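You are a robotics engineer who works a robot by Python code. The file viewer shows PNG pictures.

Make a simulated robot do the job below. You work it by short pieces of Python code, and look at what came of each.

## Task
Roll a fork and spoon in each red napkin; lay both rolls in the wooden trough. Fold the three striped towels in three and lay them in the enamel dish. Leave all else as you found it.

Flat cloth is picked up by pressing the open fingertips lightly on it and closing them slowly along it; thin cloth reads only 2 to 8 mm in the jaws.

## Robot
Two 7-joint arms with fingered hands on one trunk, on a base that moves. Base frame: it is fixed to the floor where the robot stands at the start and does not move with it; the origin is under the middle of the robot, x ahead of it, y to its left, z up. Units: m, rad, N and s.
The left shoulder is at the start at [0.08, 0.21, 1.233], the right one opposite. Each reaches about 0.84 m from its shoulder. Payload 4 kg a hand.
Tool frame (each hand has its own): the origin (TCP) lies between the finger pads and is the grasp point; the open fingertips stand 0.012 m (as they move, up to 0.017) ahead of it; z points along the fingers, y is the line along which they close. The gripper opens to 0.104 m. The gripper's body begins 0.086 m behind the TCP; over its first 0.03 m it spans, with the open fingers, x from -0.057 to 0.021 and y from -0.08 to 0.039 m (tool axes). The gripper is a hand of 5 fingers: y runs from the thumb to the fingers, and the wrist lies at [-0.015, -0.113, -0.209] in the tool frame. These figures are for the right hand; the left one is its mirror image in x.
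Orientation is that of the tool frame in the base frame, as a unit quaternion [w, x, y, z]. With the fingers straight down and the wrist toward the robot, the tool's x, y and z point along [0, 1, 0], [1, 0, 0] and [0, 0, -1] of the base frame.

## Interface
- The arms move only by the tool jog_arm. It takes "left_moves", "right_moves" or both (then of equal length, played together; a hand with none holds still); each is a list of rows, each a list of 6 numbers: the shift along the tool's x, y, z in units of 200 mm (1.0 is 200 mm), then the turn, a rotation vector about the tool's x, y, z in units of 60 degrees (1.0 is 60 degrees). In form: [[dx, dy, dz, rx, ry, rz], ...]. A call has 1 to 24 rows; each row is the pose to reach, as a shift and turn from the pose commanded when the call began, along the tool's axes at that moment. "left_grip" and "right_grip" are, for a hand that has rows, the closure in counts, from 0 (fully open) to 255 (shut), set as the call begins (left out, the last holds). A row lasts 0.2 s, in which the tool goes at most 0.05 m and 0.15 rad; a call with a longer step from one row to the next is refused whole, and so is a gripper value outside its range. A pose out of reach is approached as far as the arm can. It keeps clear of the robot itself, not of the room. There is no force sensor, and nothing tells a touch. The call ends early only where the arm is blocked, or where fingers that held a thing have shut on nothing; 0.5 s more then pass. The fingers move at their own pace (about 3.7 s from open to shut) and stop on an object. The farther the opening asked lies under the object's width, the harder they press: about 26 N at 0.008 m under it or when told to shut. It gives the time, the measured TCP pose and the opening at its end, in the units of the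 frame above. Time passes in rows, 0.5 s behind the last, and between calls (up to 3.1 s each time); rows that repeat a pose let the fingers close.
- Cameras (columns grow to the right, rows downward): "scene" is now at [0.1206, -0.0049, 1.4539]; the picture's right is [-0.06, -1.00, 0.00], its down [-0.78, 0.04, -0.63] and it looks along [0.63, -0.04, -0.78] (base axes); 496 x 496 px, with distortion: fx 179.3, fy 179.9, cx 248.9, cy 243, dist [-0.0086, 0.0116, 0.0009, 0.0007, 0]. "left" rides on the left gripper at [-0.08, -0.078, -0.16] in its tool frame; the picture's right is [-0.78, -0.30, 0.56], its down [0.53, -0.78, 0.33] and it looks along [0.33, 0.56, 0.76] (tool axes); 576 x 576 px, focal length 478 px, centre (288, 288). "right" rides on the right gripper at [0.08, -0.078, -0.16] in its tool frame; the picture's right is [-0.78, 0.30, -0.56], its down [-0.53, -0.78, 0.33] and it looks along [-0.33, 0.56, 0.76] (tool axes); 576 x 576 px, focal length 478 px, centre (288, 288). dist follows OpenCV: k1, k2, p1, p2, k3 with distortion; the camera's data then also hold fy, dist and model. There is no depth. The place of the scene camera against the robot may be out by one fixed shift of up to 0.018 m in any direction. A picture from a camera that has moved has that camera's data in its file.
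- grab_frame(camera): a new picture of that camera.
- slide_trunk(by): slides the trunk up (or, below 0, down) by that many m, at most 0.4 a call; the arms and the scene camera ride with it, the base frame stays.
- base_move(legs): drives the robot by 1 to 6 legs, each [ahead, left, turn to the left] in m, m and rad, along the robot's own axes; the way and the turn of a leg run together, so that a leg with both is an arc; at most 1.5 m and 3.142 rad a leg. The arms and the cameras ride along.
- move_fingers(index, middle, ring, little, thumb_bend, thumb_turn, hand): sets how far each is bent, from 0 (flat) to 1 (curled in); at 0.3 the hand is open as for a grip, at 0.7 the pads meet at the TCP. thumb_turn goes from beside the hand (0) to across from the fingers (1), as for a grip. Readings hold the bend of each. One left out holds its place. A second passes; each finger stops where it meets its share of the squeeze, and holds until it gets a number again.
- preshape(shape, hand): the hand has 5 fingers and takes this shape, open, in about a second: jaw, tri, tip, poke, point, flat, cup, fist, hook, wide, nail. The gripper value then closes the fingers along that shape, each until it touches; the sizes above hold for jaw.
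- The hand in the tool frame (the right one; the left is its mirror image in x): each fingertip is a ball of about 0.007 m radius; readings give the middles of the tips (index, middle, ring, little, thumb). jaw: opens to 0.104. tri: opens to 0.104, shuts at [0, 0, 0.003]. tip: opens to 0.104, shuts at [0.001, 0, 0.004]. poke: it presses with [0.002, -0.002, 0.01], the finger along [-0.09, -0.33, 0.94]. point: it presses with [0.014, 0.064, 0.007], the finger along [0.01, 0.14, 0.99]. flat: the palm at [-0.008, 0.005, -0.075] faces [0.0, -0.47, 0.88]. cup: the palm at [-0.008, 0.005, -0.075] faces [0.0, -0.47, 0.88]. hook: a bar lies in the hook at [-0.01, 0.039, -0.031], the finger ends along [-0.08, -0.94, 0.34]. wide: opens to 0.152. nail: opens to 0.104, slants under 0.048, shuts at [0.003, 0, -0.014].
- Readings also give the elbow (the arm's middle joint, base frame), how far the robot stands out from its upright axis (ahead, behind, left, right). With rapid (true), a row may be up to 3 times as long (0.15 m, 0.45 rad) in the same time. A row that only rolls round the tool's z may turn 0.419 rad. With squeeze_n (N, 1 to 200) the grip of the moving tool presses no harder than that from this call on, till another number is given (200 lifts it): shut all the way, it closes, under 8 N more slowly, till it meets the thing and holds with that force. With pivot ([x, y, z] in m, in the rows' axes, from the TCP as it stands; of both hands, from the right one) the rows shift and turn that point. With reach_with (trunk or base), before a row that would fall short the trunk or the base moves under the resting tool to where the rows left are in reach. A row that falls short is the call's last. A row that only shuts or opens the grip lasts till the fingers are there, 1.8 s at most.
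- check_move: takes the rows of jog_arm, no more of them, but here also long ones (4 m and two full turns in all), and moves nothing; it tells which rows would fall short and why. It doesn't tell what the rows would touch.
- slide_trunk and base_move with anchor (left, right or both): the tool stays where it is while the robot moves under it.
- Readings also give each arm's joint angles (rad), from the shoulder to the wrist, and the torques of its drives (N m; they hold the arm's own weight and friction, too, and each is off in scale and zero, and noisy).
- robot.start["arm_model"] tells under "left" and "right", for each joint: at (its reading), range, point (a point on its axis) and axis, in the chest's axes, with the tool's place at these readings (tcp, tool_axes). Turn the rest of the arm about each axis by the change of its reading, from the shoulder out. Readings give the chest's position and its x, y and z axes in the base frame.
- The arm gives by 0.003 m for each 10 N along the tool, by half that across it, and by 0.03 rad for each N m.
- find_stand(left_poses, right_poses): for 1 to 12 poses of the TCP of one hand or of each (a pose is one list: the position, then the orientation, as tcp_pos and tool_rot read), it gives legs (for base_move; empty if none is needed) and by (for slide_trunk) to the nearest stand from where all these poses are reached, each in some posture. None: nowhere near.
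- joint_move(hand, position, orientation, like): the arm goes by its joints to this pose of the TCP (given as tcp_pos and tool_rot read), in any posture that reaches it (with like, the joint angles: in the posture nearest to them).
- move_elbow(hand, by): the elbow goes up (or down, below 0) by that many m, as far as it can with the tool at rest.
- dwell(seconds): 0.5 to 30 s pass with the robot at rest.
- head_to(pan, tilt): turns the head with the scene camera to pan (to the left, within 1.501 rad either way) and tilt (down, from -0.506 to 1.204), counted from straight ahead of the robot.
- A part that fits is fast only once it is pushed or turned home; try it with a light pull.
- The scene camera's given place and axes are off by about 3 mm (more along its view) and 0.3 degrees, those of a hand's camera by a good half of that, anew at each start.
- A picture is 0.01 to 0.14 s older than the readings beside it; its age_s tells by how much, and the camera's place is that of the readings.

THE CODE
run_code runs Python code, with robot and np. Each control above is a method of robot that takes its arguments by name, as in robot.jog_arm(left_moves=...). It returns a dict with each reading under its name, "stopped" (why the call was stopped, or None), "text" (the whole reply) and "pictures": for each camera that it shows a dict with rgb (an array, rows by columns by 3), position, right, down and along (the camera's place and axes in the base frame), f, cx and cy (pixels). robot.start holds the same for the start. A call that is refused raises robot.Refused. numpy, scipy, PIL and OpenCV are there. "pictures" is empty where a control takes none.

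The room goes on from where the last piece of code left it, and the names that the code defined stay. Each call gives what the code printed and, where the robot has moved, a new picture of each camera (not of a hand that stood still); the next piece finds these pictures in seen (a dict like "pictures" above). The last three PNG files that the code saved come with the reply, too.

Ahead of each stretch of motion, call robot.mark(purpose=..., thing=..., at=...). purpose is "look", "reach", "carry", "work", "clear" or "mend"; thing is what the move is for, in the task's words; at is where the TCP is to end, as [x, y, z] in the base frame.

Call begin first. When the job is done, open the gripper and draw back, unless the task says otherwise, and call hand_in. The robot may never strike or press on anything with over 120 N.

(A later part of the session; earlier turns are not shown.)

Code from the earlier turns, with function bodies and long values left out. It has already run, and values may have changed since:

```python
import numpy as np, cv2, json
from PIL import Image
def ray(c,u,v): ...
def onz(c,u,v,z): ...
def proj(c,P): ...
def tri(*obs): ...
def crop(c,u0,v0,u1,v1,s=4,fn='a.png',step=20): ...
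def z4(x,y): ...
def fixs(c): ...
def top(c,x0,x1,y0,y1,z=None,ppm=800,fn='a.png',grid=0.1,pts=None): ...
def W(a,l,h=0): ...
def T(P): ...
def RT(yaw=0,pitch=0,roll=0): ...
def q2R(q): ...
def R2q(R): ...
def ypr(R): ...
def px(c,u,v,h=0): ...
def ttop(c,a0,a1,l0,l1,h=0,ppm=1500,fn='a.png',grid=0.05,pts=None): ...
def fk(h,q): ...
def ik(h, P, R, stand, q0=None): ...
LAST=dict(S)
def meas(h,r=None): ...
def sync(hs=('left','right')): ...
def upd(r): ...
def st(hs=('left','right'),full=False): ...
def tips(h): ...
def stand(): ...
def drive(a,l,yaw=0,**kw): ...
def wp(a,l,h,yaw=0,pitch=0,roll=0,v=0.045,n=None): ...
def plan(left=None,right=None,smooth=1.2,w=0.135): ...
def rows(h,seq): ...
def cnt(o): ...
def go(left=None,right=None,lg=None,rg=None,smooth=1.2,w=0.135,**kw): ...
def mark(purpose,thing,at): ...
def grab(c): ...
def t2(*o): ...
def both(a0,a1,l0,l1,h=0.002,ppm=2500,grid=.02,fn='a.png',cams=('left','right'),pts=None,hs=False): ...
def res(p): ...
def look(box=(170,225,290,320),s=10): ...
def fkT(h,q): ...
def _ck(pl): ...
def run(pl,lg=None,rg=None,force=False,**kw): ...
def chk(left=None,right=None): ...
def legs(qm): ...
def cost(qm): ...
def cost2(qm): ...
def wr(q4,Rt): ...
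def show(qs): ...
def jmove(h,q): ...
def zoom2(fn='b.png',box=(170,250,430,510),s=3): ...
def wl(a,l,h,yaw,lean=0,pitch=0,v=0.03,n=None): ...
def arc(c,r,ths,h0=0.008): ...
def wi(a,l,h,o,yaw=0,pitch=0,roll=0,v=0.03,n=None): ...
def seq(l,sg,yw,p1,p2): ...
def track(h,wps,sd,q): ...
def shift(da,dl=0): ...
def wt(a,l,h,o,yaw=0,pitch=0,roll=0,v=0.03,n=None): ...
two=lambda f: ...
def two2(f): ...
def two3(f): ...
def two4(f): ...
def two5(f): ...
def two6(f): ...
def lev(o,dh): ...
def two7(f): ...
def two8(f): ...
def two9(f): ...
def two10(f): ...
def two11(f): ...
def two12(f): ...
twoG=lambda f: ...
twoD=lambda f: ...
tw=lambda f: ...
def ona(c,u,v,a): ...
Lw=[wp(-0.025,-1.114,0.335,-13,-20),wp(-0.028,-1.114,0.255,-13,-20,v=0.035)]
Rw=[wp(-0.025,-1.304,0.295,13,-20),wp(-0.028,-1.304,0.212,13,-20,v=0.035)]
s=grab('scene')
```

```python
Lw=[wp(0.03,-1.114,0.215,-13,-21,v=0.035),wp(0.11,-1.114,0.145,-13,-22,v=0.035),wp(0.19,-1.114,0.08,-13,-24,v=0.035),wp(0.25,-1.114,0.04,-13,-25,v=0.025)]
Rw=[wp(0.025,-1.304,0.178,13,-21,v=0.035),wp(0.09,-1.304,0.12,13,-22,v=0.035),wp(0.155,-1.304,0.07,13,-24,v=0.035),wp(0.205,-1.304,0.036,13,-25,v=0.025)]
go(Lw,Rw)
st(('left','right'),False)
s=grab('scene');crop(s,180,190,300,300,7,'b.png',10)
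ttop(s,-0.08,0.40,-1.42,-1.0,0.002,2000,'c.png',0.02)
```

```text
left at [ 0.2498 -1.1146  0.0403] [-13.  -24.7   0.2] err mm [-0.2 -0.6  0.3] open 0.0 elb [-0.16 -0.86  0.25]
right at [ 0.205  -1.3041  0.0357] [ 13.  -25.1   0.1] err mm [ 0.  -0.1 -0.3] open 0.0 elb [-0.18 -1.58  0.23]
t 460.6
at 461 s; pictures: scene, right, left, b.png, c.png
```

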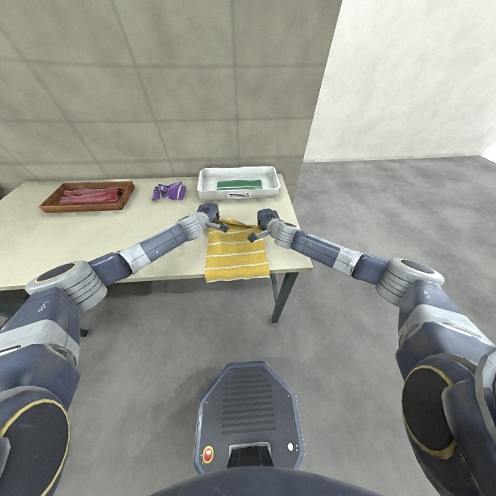

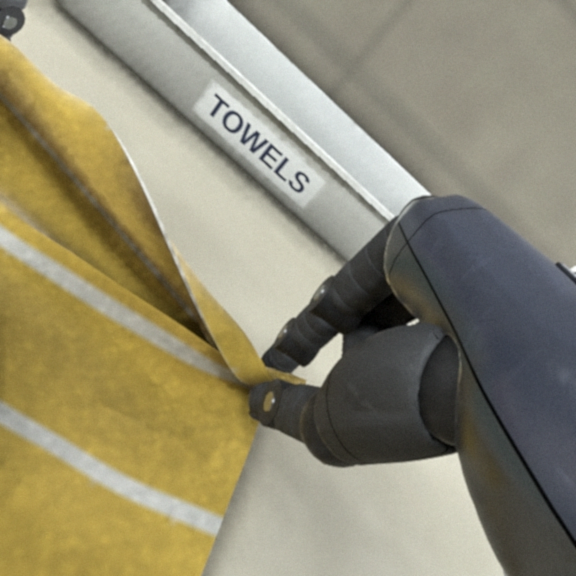

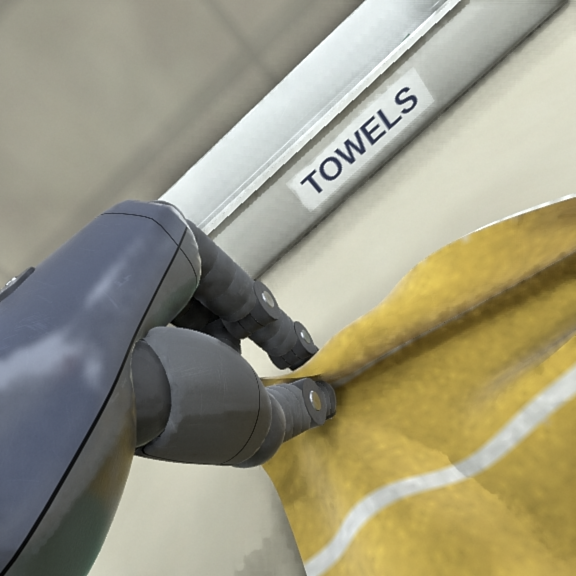

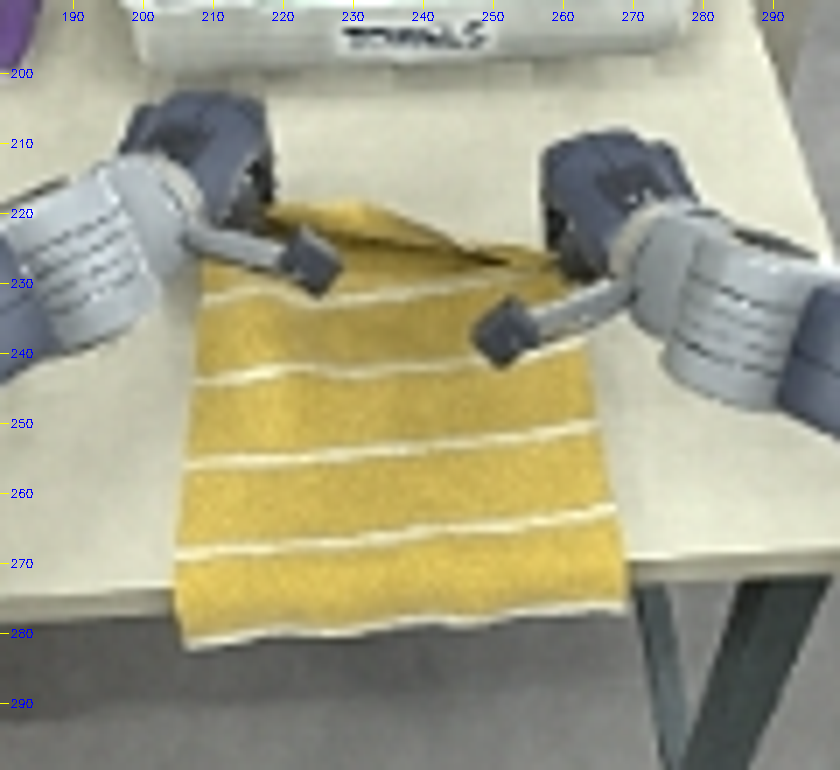

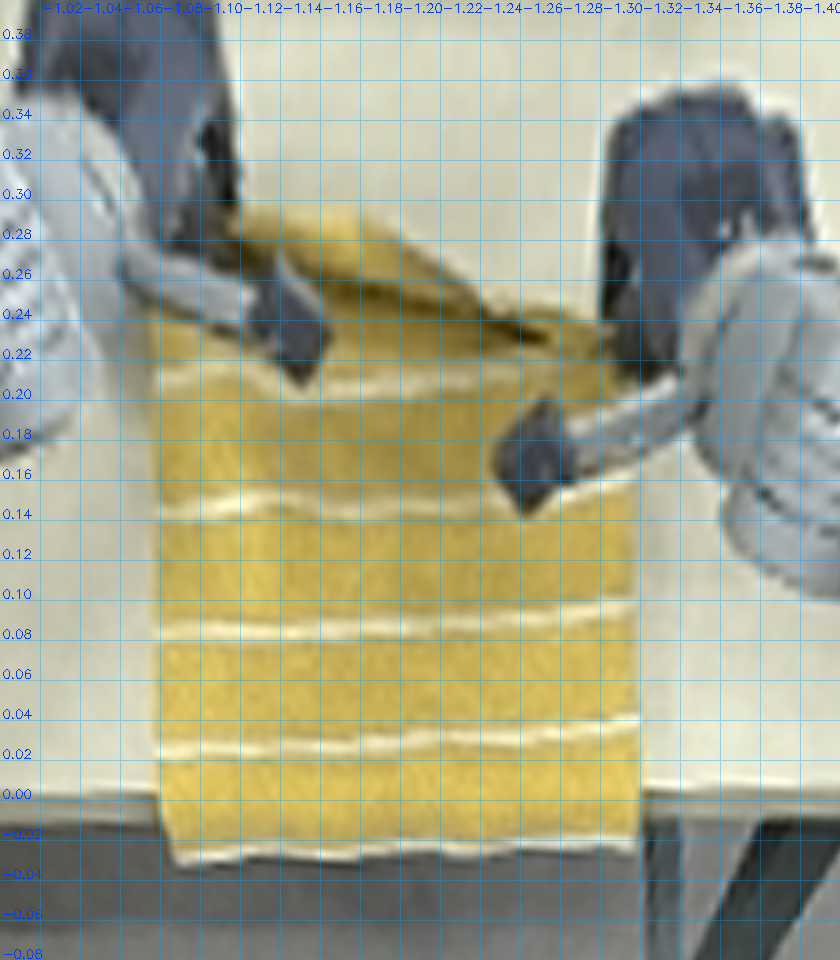

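```python
go([wp(0.268,-1.114,0.026,-13,-23,v=0.015)],[wp(0.208,-1.304,0.026,13,-23,v=0.015)])
print(tips('left')[[0,4]],tips('right')[[0,4]])
mark('clear','yellow striped towel',(0.24,-1.11,0.09))
go([wt(0.264,-1.113,0.026,0.035,-13,-20,n=5),wt(0.262,-1.11,0.07,0.045,-13,-22,v=0.03)],[wt(0.204,-1.305,0.026,0.035,13,-20,n=5),wt(0.202,-1.31,0.07,0.045,13,-22,v=0.03)],lg=0.05,rg=0.05)
mark('reach','yellow striped towel',(-0.025,-1.10,0.02))
go([wp(0.14,-1.10,0.085,-14,-28),wi(0.012,-1.105,0.05,0.08,-15,-33,v=0.04)],[wp(0.11,-1.315,0.085,14,-28),wi(0.012,-1.305,0.05,0.08,15,-33,v=0.04)],lg=0.075,rg=0.075)
st(('left','right'),True)
both(-0.06,0.16,-1.36,-1.04,0.002,2500,.02,'c.png',hs=True)
s=grab('scene');crop(s,180,190,300,300,7,'b.png',10)
```

```text
[[ 0.2738 -1.1217  0.0232]
 [ 0.2615 -1.1158  0.0184]] [[ 0.2159 -1.3014  0.0236]
 [ 0.2024 -1.3064  0.0187]]
left at [-0.0287 -1.0948  0.0284] [-15.1 -32.9   0. ] err mm [-0.9 -0.5  0.4] open 0.074 elb [-0.4  -0.78  0.18]
   q [1.573, 0.78, -2.423, 2.025, -0.724, -0.668, 1.388] 
   tq [-0.11, 6.54, 4.04, 8.31, -0.48, 0.18, 0.01] 
   bend [0.41, 0.93, 0.95, 0.96, 0.41, 1.0] 
   tips [[0.0093, -1.1048, 0.0483], [-0.0544, -1.0781, 0.065], [-0.0579, -1.0624, 0.0712], [-0.058, -1.0487, 0.076], [-0.0649, -1.0849, 0.0012]]
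right at [-0.0275 -1.3159  0.0281] [ 14.9 -33.1  -0.1] err mm [ 0.3 -0.3  0.1] open 0.0762 elb [-0.38 -1.64  0.17]
   q [1.473, 0.759, -2.402, 2.011, -0.733, -0.74, 1.414] 
   tq [-0.24, 4.13, 2.65, 5.98, -0.72, 0.12, -0.03] 
   bend [0.41, 0.93, 0.95, 0.96, 0.4, 1.0] 
   tips [[0.0106, -1.3065, 0.0483], [-0.0526, -1.331, 0.0651], [-0.0562, -1.3496, 0.0697], [-0.0579, -1.3618, 0.0759], [-0.0628, -1.3254, 0.0005]]
t 467.8
at 468 s; pictures: scene, right, left, c.png, b.png
```

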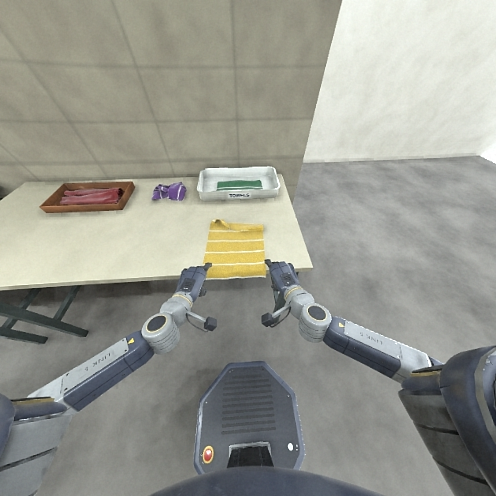

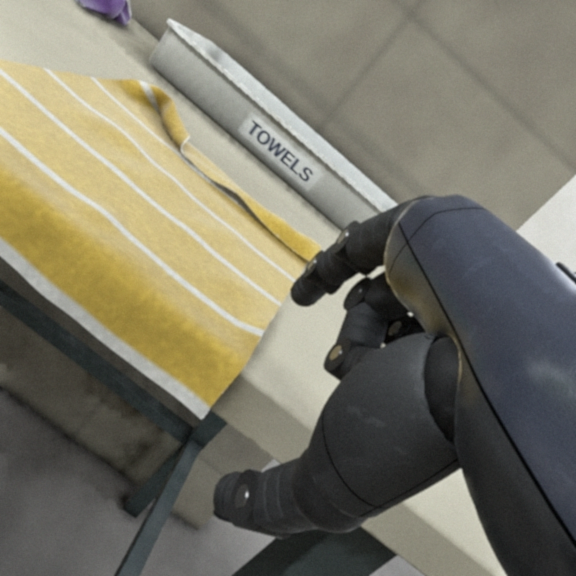

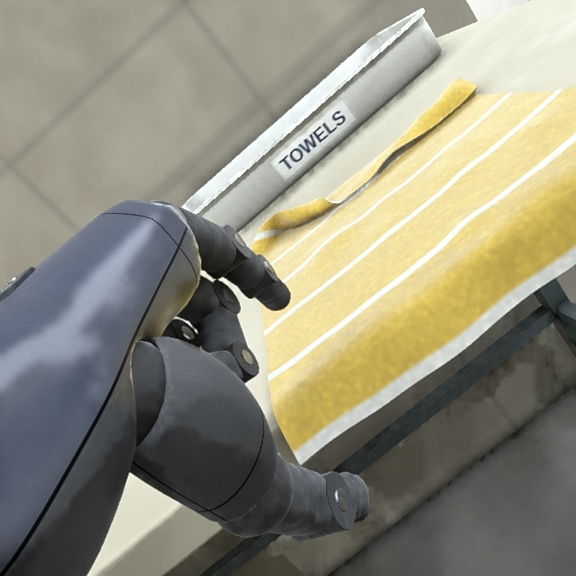

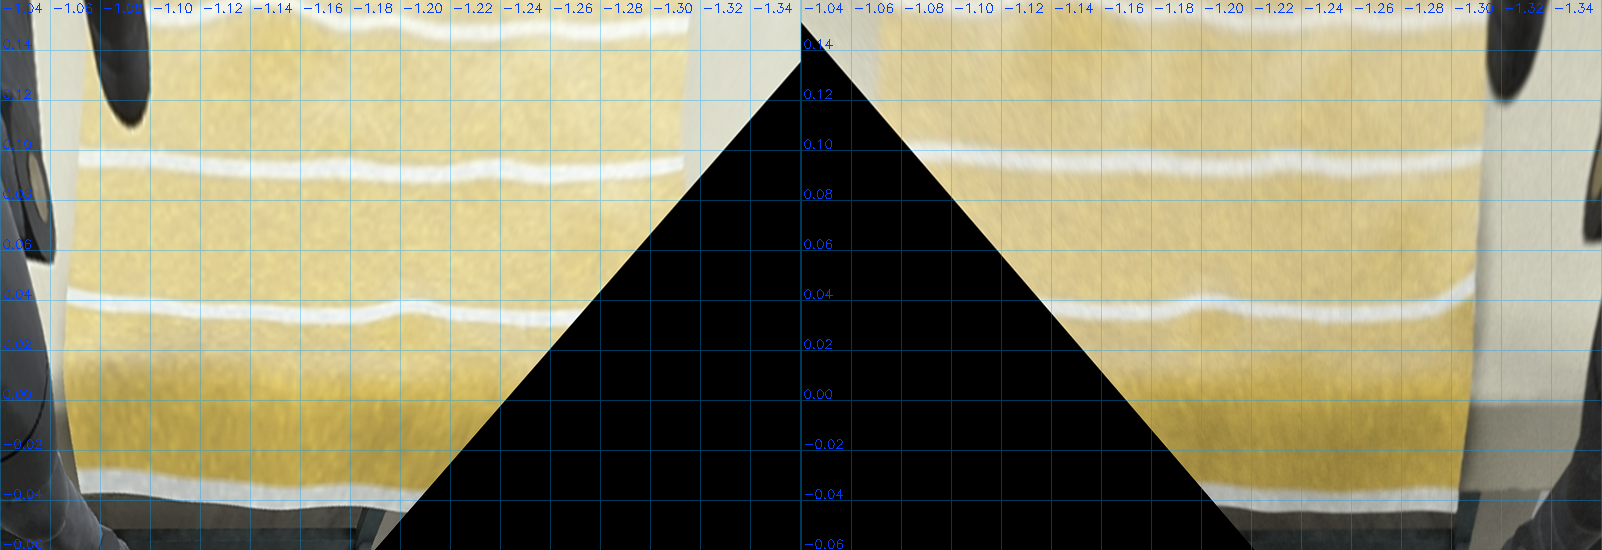

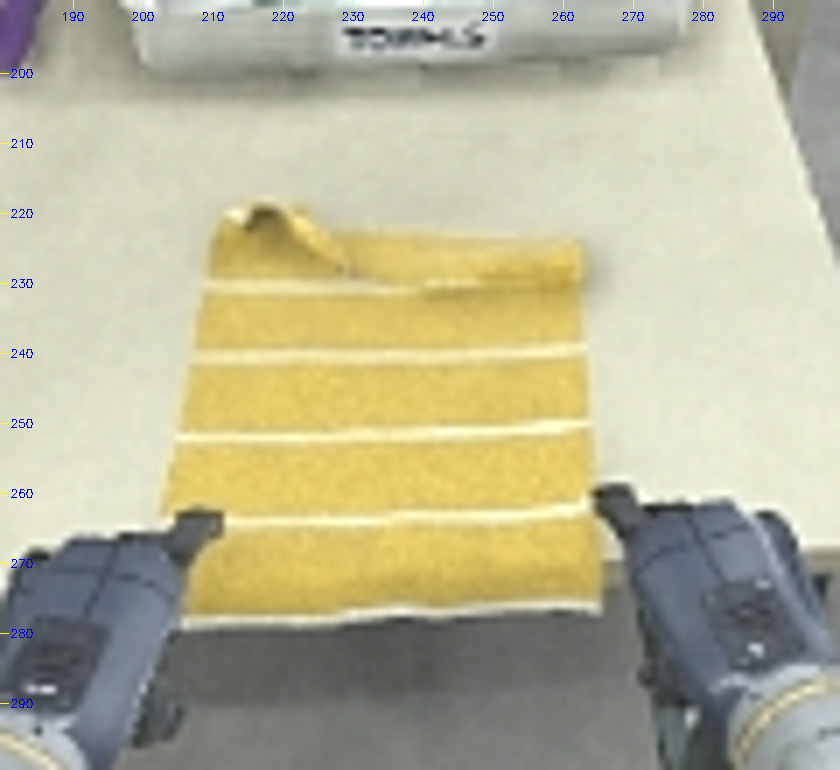

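```python
L=grab('left');R_=grab('right')
print(t2((R_,202,418),(s,265.2,276.7)))
for h in (0,-0.005,-0.01,-0.015,-0.02):
    print(h,px(R_,202,418,h).round(4),px(L,301,464,h).round(4))
print('edge',px(R_,243,374,0).round(4),px(R_,300,424,0).round(4),px(R_,500,574,0).round(4),px(L,100,562,0).round(4),px(L,180,508,0).round(4))
print('bottom edge',px(R_,300,458,-0.025).round(4))
Image.fromarray(np.hstack([np.array(Image.fromarray(L['rgb'][330:576,80:400]).resize((800,615),Image.BICUBIC)),np.array(Image.fromarray(R_['rgb'][300:546,100:420]).resize((800,615),Image.BICUBIC))])).save('a.png')
```

```text
(array([-0.0095, -1.3073, -0.0246]), [0.0003, 0.0003])
0 [-0.0413 -1.3024  0.    ] [-0.0346 -1.0718  0.    ]
-0.005 [-0.0348 -1.3035 -0.005 ] [-0.0279 -1.0693 -0.005 ]
-0.01 [-0.0284 -1.3045 -0.01  ] [-0.0213 -1.0668 -0.01  ]
-0.015 [-0.0219 -1.3056 -0.015 ] [-0.0146 -1.0643 -0.015 ]
-0.02 [-0.0154 -1.3067 -0.02  ] [-0.008  -1.0618 -0.02  ]
edge [ 0.0033 -1.3097  0.    ] [ 0.0003 -1.3461  0.    ] [ 0.0081 -1.4828  0.    ] [ 0.0046 -0.9457  0.    ] [-0.003  -1.0018  0.    ]
bottom edge [ 0.0148 -1.3648 -0.025 ]
at 468 s; pictures: a.png
```

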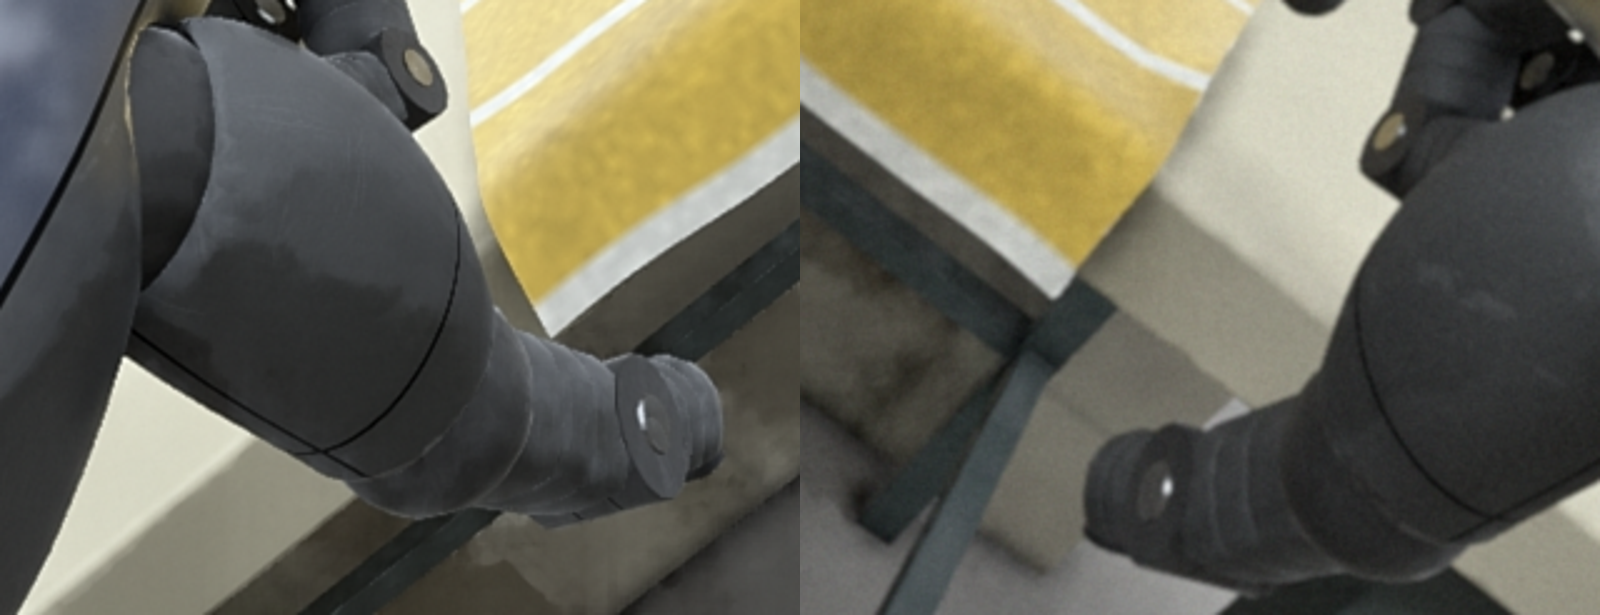

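```python
two=lambda f:(f(-1.080,1),f(-1.290,-1))
mark('reach','yellow striped towel',(-0.005,-1.08,0.006))
go(*two(lambda l,s:[wt(-0.05,l+0.008*s,-0.03,0.072,-15*s,-39,v=0.03),wt(-0.034,l+0.005*s,-0.040,0.068,-15*s,-41,n=2),wt(-0.0115,l,-0.037,0.064,-15*s,-41,n=2.5),wt(-0.013,l,-0.022,0.064,-15*s,-41,n=1.5),wt(-0.014,l,-0.009,0.064,-15*s,-40,n=1.5)]),lg=0.064,rg=0.064)
st(('left','right'),True)
R_=grab('right');L=grab('left')
Image.fromarray(np.hstack([np.array(Image.fromarray(L['rgb'][260:576,120:440]).resize((800,790),Image.BICUBIC)),np.array(Image.fromarray(R_['rgb'][260:576,136:456]).resize((800,790),Image.BICUBIC))])).save('a.png')
```

```text
left at [ 0.0114 -1.0877  0.0176] [-14.9 -39.7  -0.2] err mm [-1.3 -0.6 -0.4] open 0.067 elb [-0.38 -0.78  0.17]
   q [1.471, 0.773, -2.347, 1.848, -1.025, -0.599, 1.73] 
   tq [0.25, 6.55, 4.32, 7.35, -0.55, -0.1, 0.1] 
   bend [0.45, 0.93, 0.95, 0.96, 0.44, 1.0] 
   tips [[0.0428, -1.0958, 0.039], [-0.0183, -1.0698, 0.0505], [-0.0206, -1.0532, 0.0551], [-0.0235, -1.0408, 0.0599], [-0.0171, -1.0811, -0.0107]]
right at [ 0.0126 -1.2836  0.0178] [ 14.8 -39.8  -0. ] err mm [-0.  -0.8 -0.2] open 0.0655 elb [-0.37 -1.6   0.14]
   q [1.372, 0.593, -2.293, 1.815, -0.963, -0.67, 1.538] 
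   tq [0.35, 2.34, 2.4, 5.84, -0.88, 0.07, 0.04] 
   bend [0.45, 0.93, 0.95, 0.96, 0.44, 1.0] 
   tips [[0.0437, -1.2755, 0.0399], [-0.0164, -1.3008, 0.0512], [-0.0206, -1.3184, 0.0549], [-0.0225, -1.33, 0.0608], [-0.016, -1.2909, -0.0098]]
t 470.6
at 471 s; pictures: scene, right, left, a.png
```

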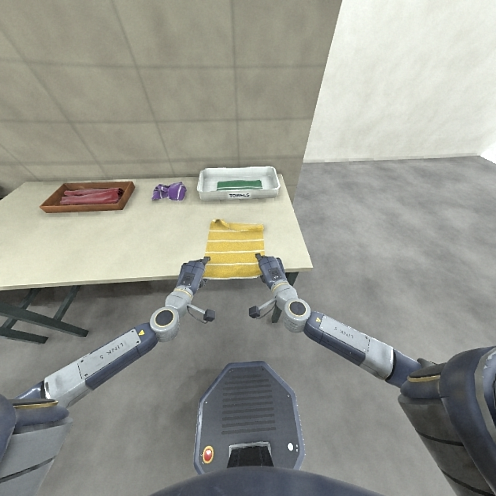

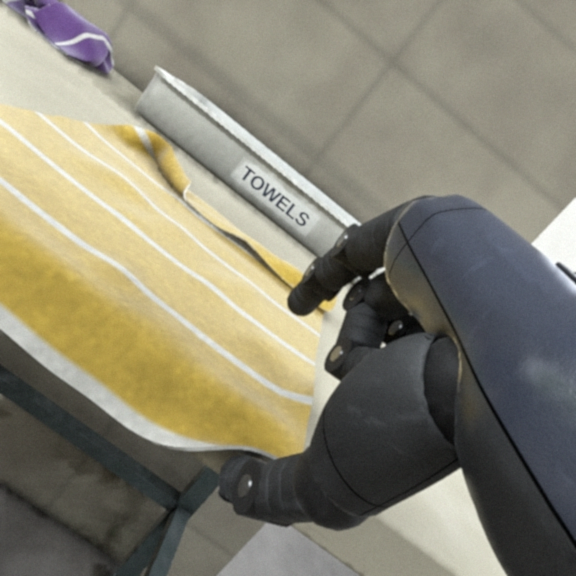

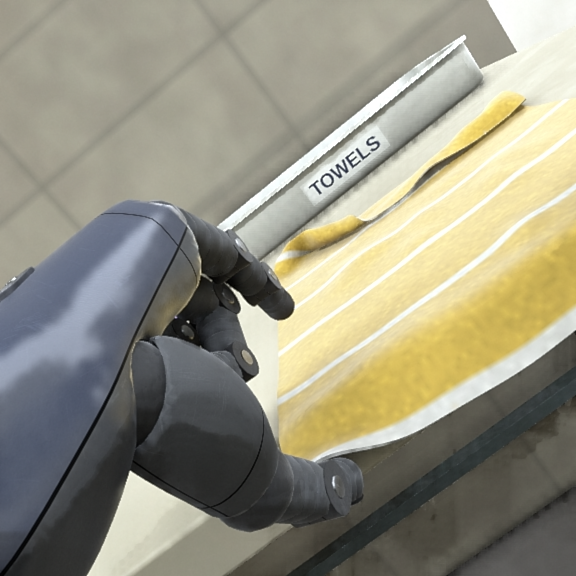

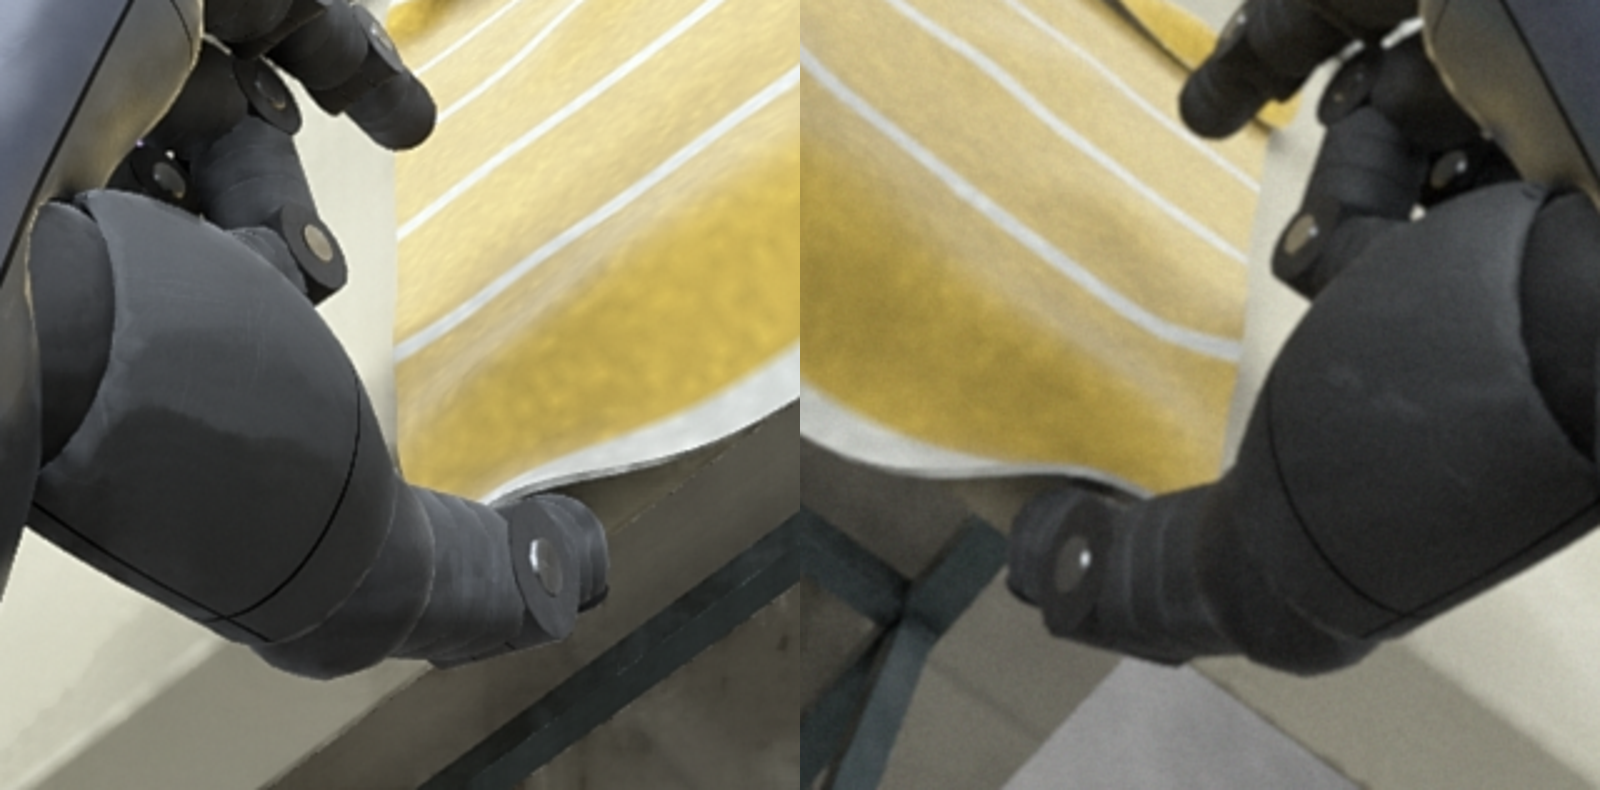

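```python
go(*two(lambda l,s:[wt(-0.009,l,-0.003,0.05,-15*s,-40,n=2.5),wt(-0.007,l,0.003,0.03,-15*s,-40,n=3),wt(-0.007,l,0.004,0.0,-15*s,-40,n=5),wt(-0.007,l,0.004,0.0,-15*s,-40,n=2)]),lg=0,rg=0,squeeze_n=10)
mark('carry','yellow striped towel',(0.02,-1.08,0.08))
go(*two(lambda l,s:[wp(0.005,l,0.07,-13*s,-38,v=0.025)]))
st(('left','right'),False)
R_=grab('right');L=grab('left')
Image.fromarray(np.hstack([np.array(Image.fromarray(L['rgb'][260:576,120:440]).resize((800,790),Image.BICUBIC)),np.array(Image.fromarray(R_['rgb'][260:576,136:456]).resize((800,790),Image.BICUBIC))])).save('a.png')
```

```text
left at [ 0.0039 -1.0798  0.0696] [-12.9 -38.   -0.2] err mm [-1.1  0.2 -0.4] open 0.0003 elb [-0.37 -0.76  0.2 ]
right at [ 0.006  -1.2907  0.0693] [ 13.4 -38.2  -0.4] err mm [ 1.  -0.7 -0.7] open 0.0 elb [-0.36 -1.61  0.15]
t 477.8
at 478 s; pictures: scene, right, left, a.png
```

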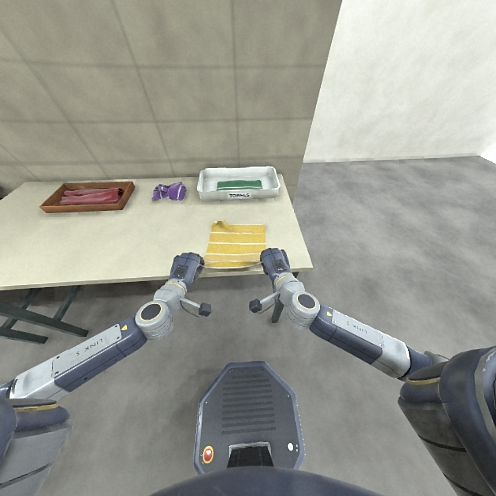

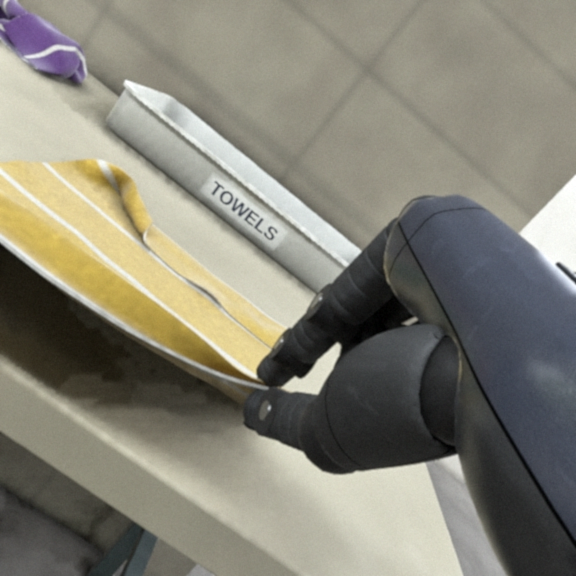

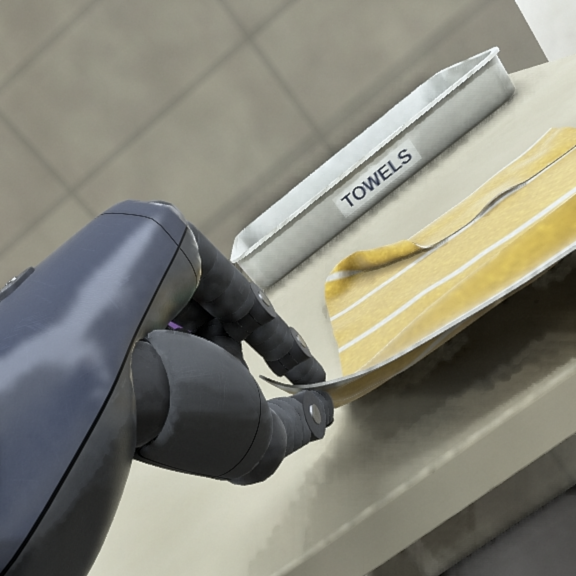

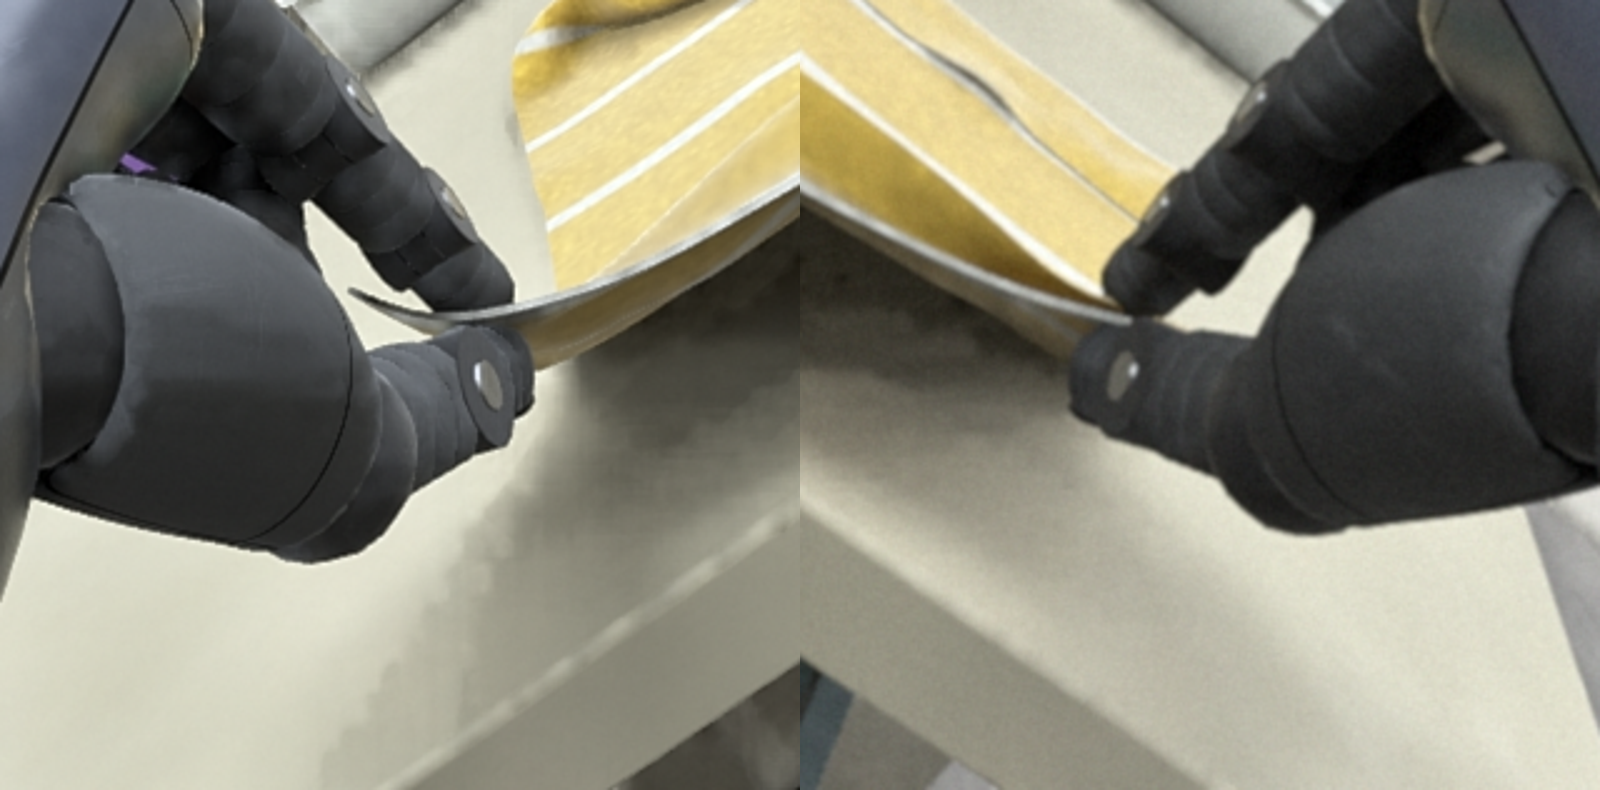

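```python
twoY=lambda f:(f(-1.1085,1),f(-1.3175,-1))
mark('carry','yellow striped towel',(0.18,-1.1085,0.45))
go([wp(0.09,-1.092,0.22,-12,-33,v=0.04),wp(0.18,-1.1085,0.45,-10,-28,v=0.04)],[wp(0.09,-1.302,0.22,12,-33,v=0.04),wp(0.18,-1.3175,0.45,10,-28,v=0.04)])
st(('left','right'),False)
s=grab('scene');crop(s,150,60,330,270,4,'b.png')
```

```text
left at [ 0.1801 -1.1094  0.4498] [-10.1 -28.1   0.3] err mm [ 0.1 -0.9 -0.2] open 0.0003 elb [-0.15 -0.83  0.45]
right at [ 0.1804 -1.3178  0.4501] [ 10.3 -28.2   0. ] err mm [ 0.4 -0.3  0.1] open 0.0 elb [-0.13 -1.58  0.4 ]
t 480.8
at 482 s; pictures: scene, right, left, b.png
```

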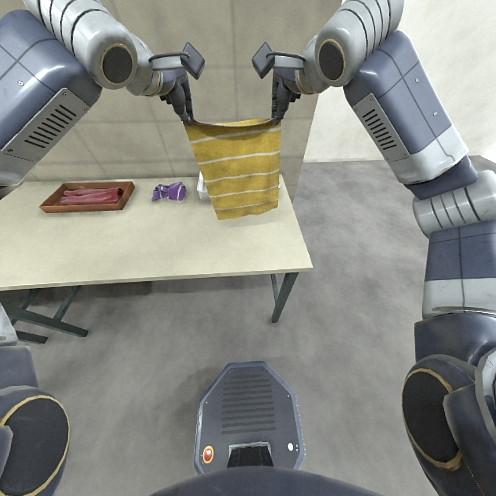

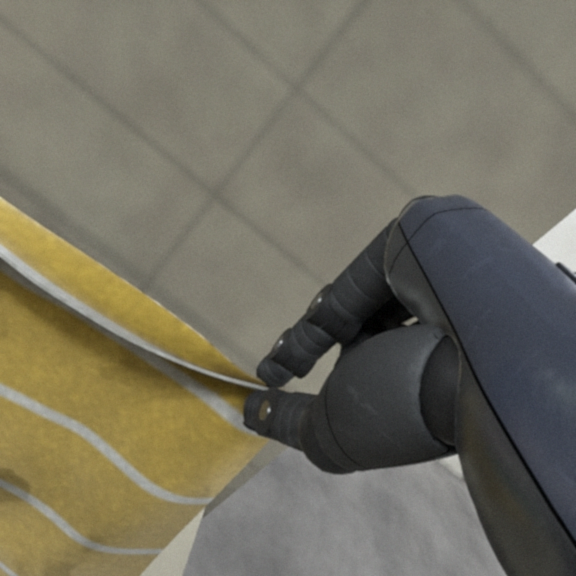

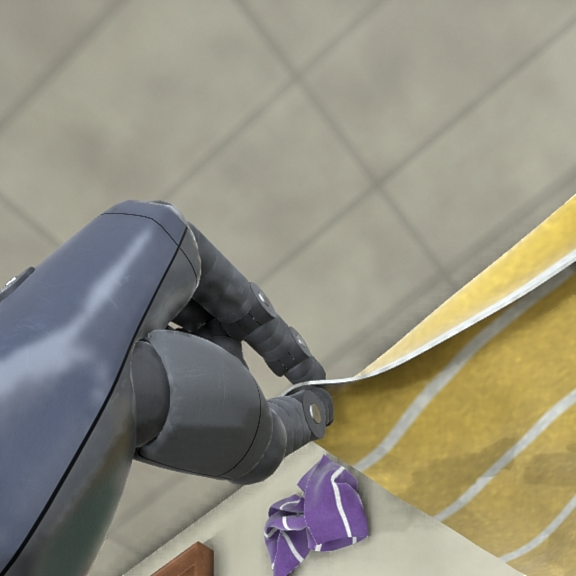

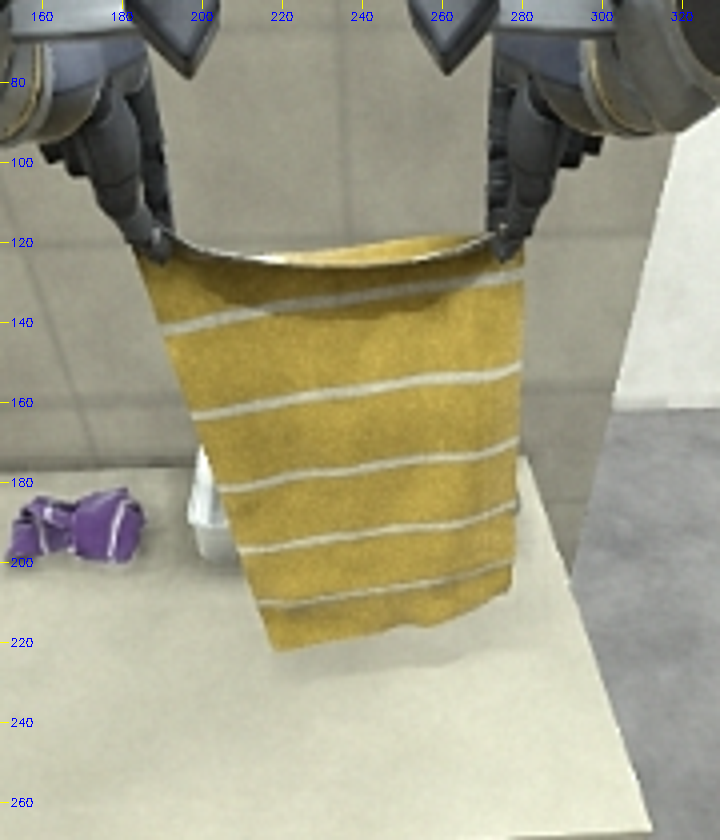

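```python
L=grab('left');R_=grab('right');s=grab('scene')
for nm,a,b in [('R2',(R_,211,500),(s,279.5,151.3)),('R3',(R_,162,552),(s,278.8,169.3)),('L1',(L,358,470),(s,189.7,141.7)),('L2',(L,438,519),(s,197.2,163)),('L3',(L,505,559),(s,204.2,181.7))]:
    print(nm,t2(a,b))
for nm,uv in dict(BL=(217.7,221.7),BR=(277,207.5),BM=(250,215.7),s5L=(213.7,210),s5R=(277,200),s4R=(278.5,186),s4L=(209,196.7)).items():
    print(nm,[ona(s,*uv,a).round(3) for a in (0.18,0.2,0.22,0.24)])
crop(s,200,170,300,240,9,'b.png',10)
Image.fromarray(np.hstack([L['rgb'],R_['rgb']])).save('a.png')
```

```text
R2 (array([ 0.1954, -1.3469,  0.3534]), [0.0007, 0.0007])
R3 (array([ 0.1952, -1.3519,  0.2975]), [0.0005, 0.0005])
L1 (array([ 0.1776, -1.0979,  0.393 ]), [0.0006, 0.0006])
L2 (array([ 0.1785, -1.1053,  0.3345]), [0.0002, 0.0002])
L3 (array([ 0.1816, -1.1132,  0.2715]), [0.0003, 0.0003])
BL [array([ 0.18 , -1.132,  0.095]), array([ 0.2  , -1.129,  0.075]), array([ 0.22 , -1.125,  0.056]), array([ 0.24 , -1.121,  0.037])]
BR [array([ 0.18 , -1.361,  0.155]), array([ 0.2  , -1.366,  0.138]), array([ 0.22 , -1.371,  0.12 ]), array([ 0.24 , -1.377,  0.103])]
BM [array([ 0.18 , -1.26 ,  0.119]), array([ 0.2  , -1.261,  0.101]), array([ 0.22 , -1.263,  0.082]), array([ 0.24 , -1.264,  0.064])]
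s5L [array([ 0.18 , -1.126,  0.155]), array([ 0.2  , -1.122,  0.138]), array([ 0.22 , -1.118,  0.121]), array([ 0.24 , -1.114,  0.104])]
s5R [array([ 0.18 , -1.357,  0.189]), array([ 0.2  , -1.362,  0.174]), array([ 0.22 , -1.367,  0.158]), array([ 0.24 , -1.372,  0.142])]
s4R [array([ 0.18 , -1.355,  0.247]), array([ 0.2  , -1.36 ,  0.233]), array([ 0.22 , -1.365,  0.22 ]), array([ 0.24 , -1.37 ,  0.206])]
s4L [array([ 0.18 , -1.119,  0.215]), array([ 0.2  , -1.114,  0.2  ]), array([ 0.22 , -1.11 ,  0.185]), array([ 0.24 , -1.106,  0.17 ])]
at 483 s; pictures: b.png, a.png
```

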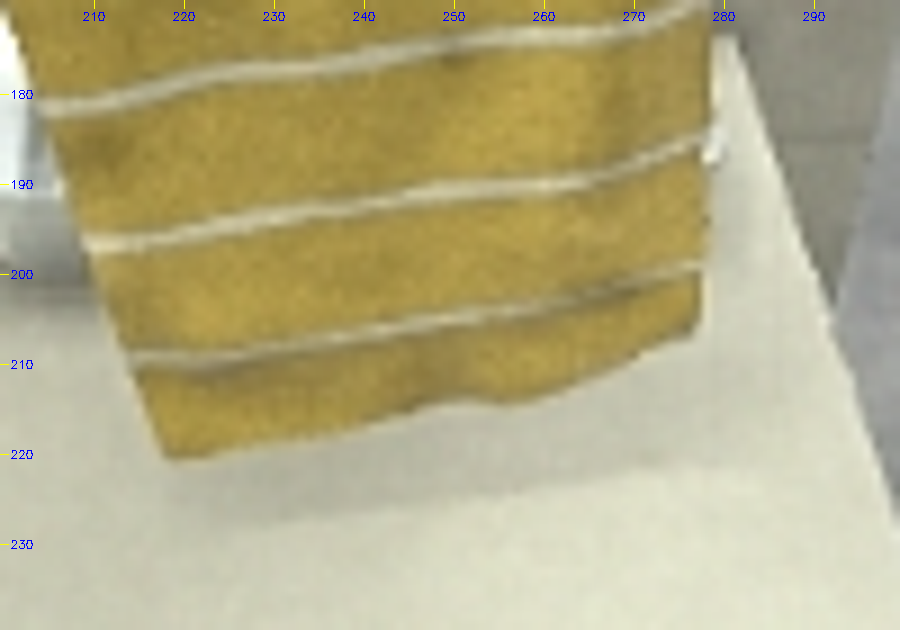

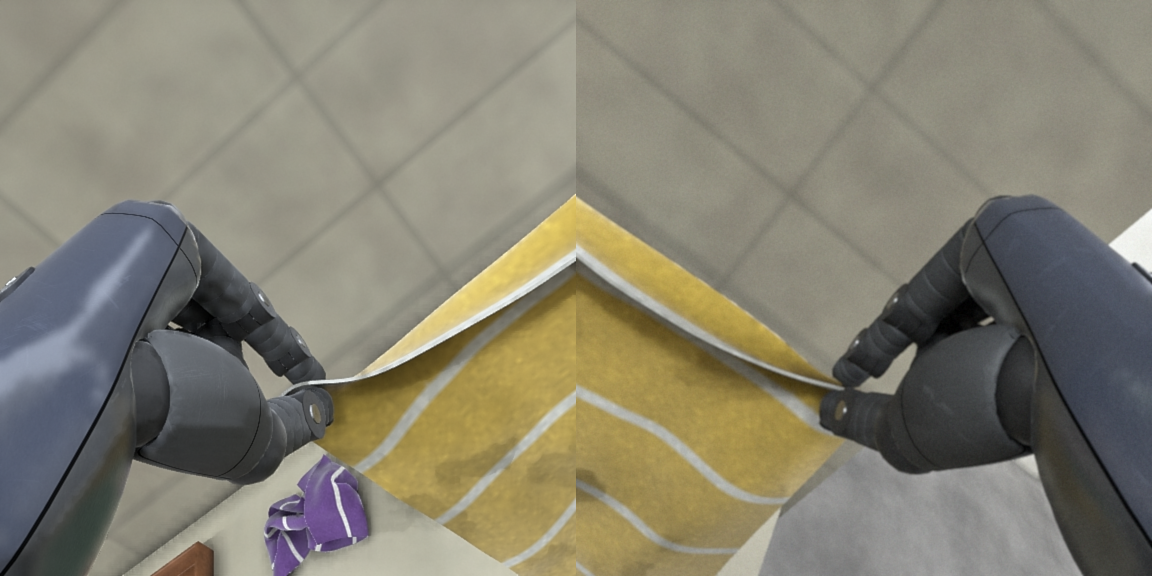

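```python
mark('carry','yellow striped towel',(0.58,-1.1085,0.42))
drive(-0.178,-1.213)
st(('left','right'),False)
s=grab('scene');L=grab('left');R_=grab('right')
crop(s,150,60,350,290,4,'b.png')
```

```text
stand [-0.1674 -1.2169  1.2288 -0.6875]
left at [ 0.4831 -1.1168  0.4488] [-10.4 -27.9   0. ] err mm [0. 0. 0.] open 0.0003 elb [ 0.16 -0.84  0.42]
right at [ 0.4816 -1.3268  0.4487] [  9.6 -27.9   0.1] err mm [0. 0. 0.] open 0.0 elb [ 0.16 -1.58  0.4 ]
t 486.5
at 489 s; pictures: scene, right, left, b.png
```

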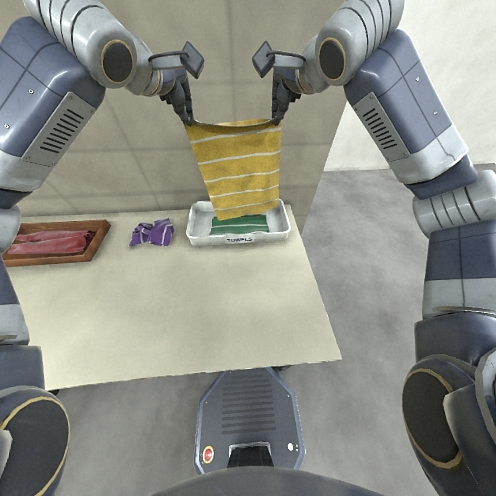

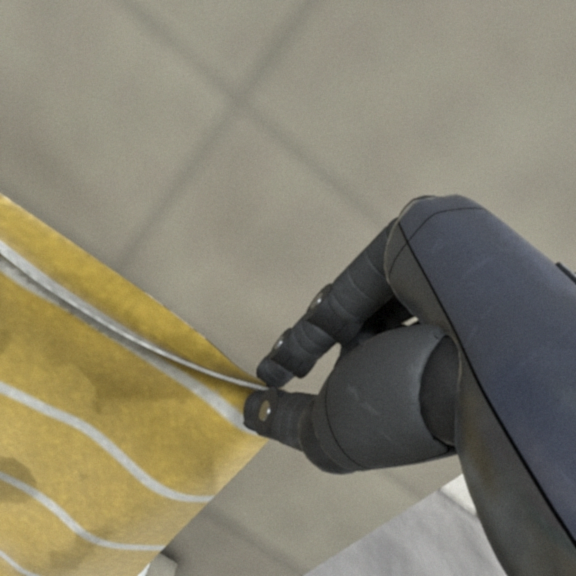

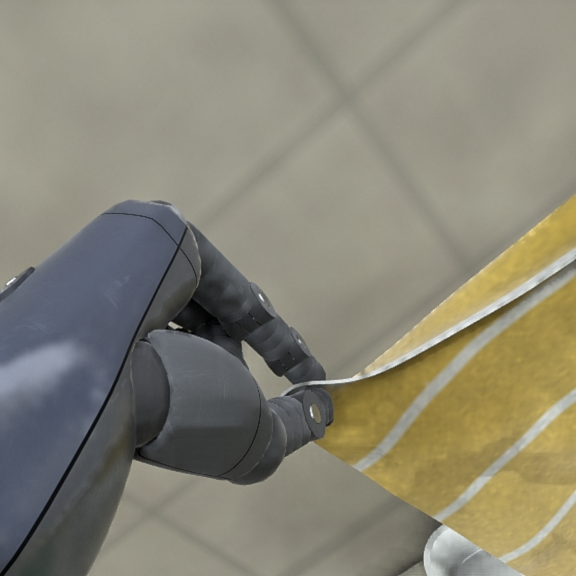

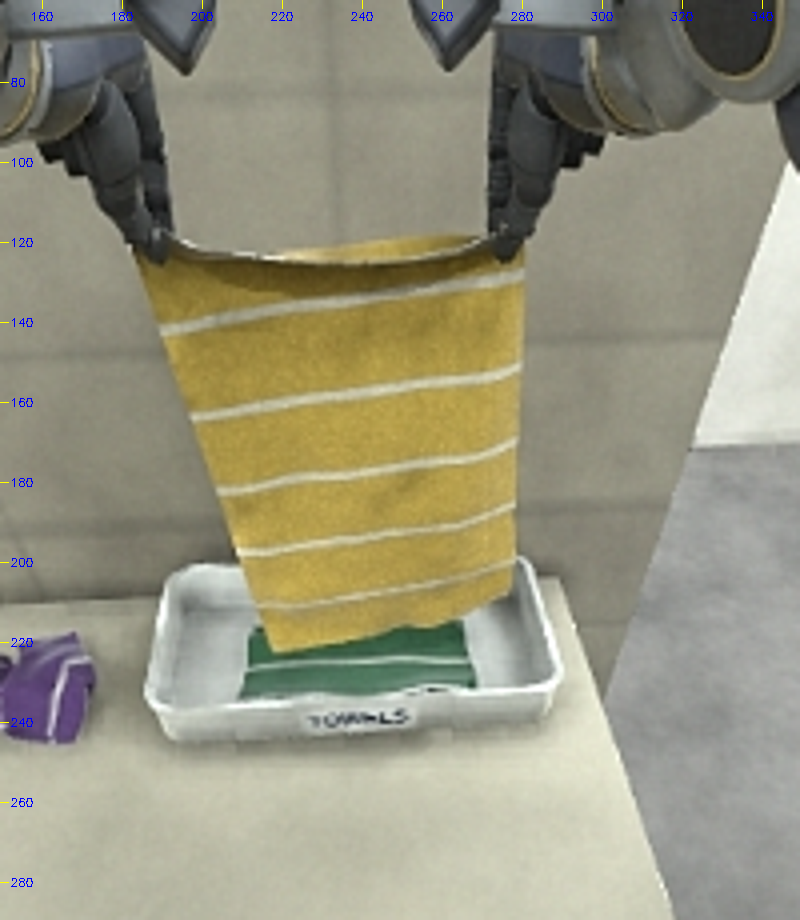

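```python
a=ttop(s,0.38,0.72,-1.5,-0.95,0.06,1500,None,0.02);b=ttop(s,0.38,0.72,-1.5,-0.95,0.018,1500,None,0.02)
Image.fromarray(np.vstack([a,b])).save('a.png')
print([px(s,u,v,0).round(3) for u,v in [(341.5,359),(200,375)]])
print(LAST['text'][-600:] if 'text' in LAST else '')
```

```text
[array([ 0.008, -1.49 ,  0.   ]), array([-0.001, -1.098,  0.   ])]
[0.0016, 0.0018, 0.0027], [-0.0089, -0.0032, -0.0557], [-0.0256, -0.0052, -0.0633], [-0.0363, -0.0074, -0.0673], [-0.0006, -0.0138, 0.0054]]
right_joint angles: [0.49, 1.688, -0.923, 1.433, 0.866, -1.33, 0.635]
right_joint torques: [0.16, 12.78, 4.68, 0.25, -0.68, 1.05, 0.02]
right_elbow: [0.805, -1.224, 1.252]
trunk travel left (down, up): [-0.604, 0.236]
robot x, y, heading: [0.433, -0.8972, 0.103]
stands out: [0.67, 0.27, 0.45, 0.44]
chest position: [0.4404, -0.8945, 1.2288]
chest axes: [[0.9948, 0.1018, -0.006], [-0.1018, 0.9948, 0.0], [0.0059, 0.0006, 1.0]]
head pan, tilt: [-0.058, 0.892]
at 489 s; pictures: a.png
```

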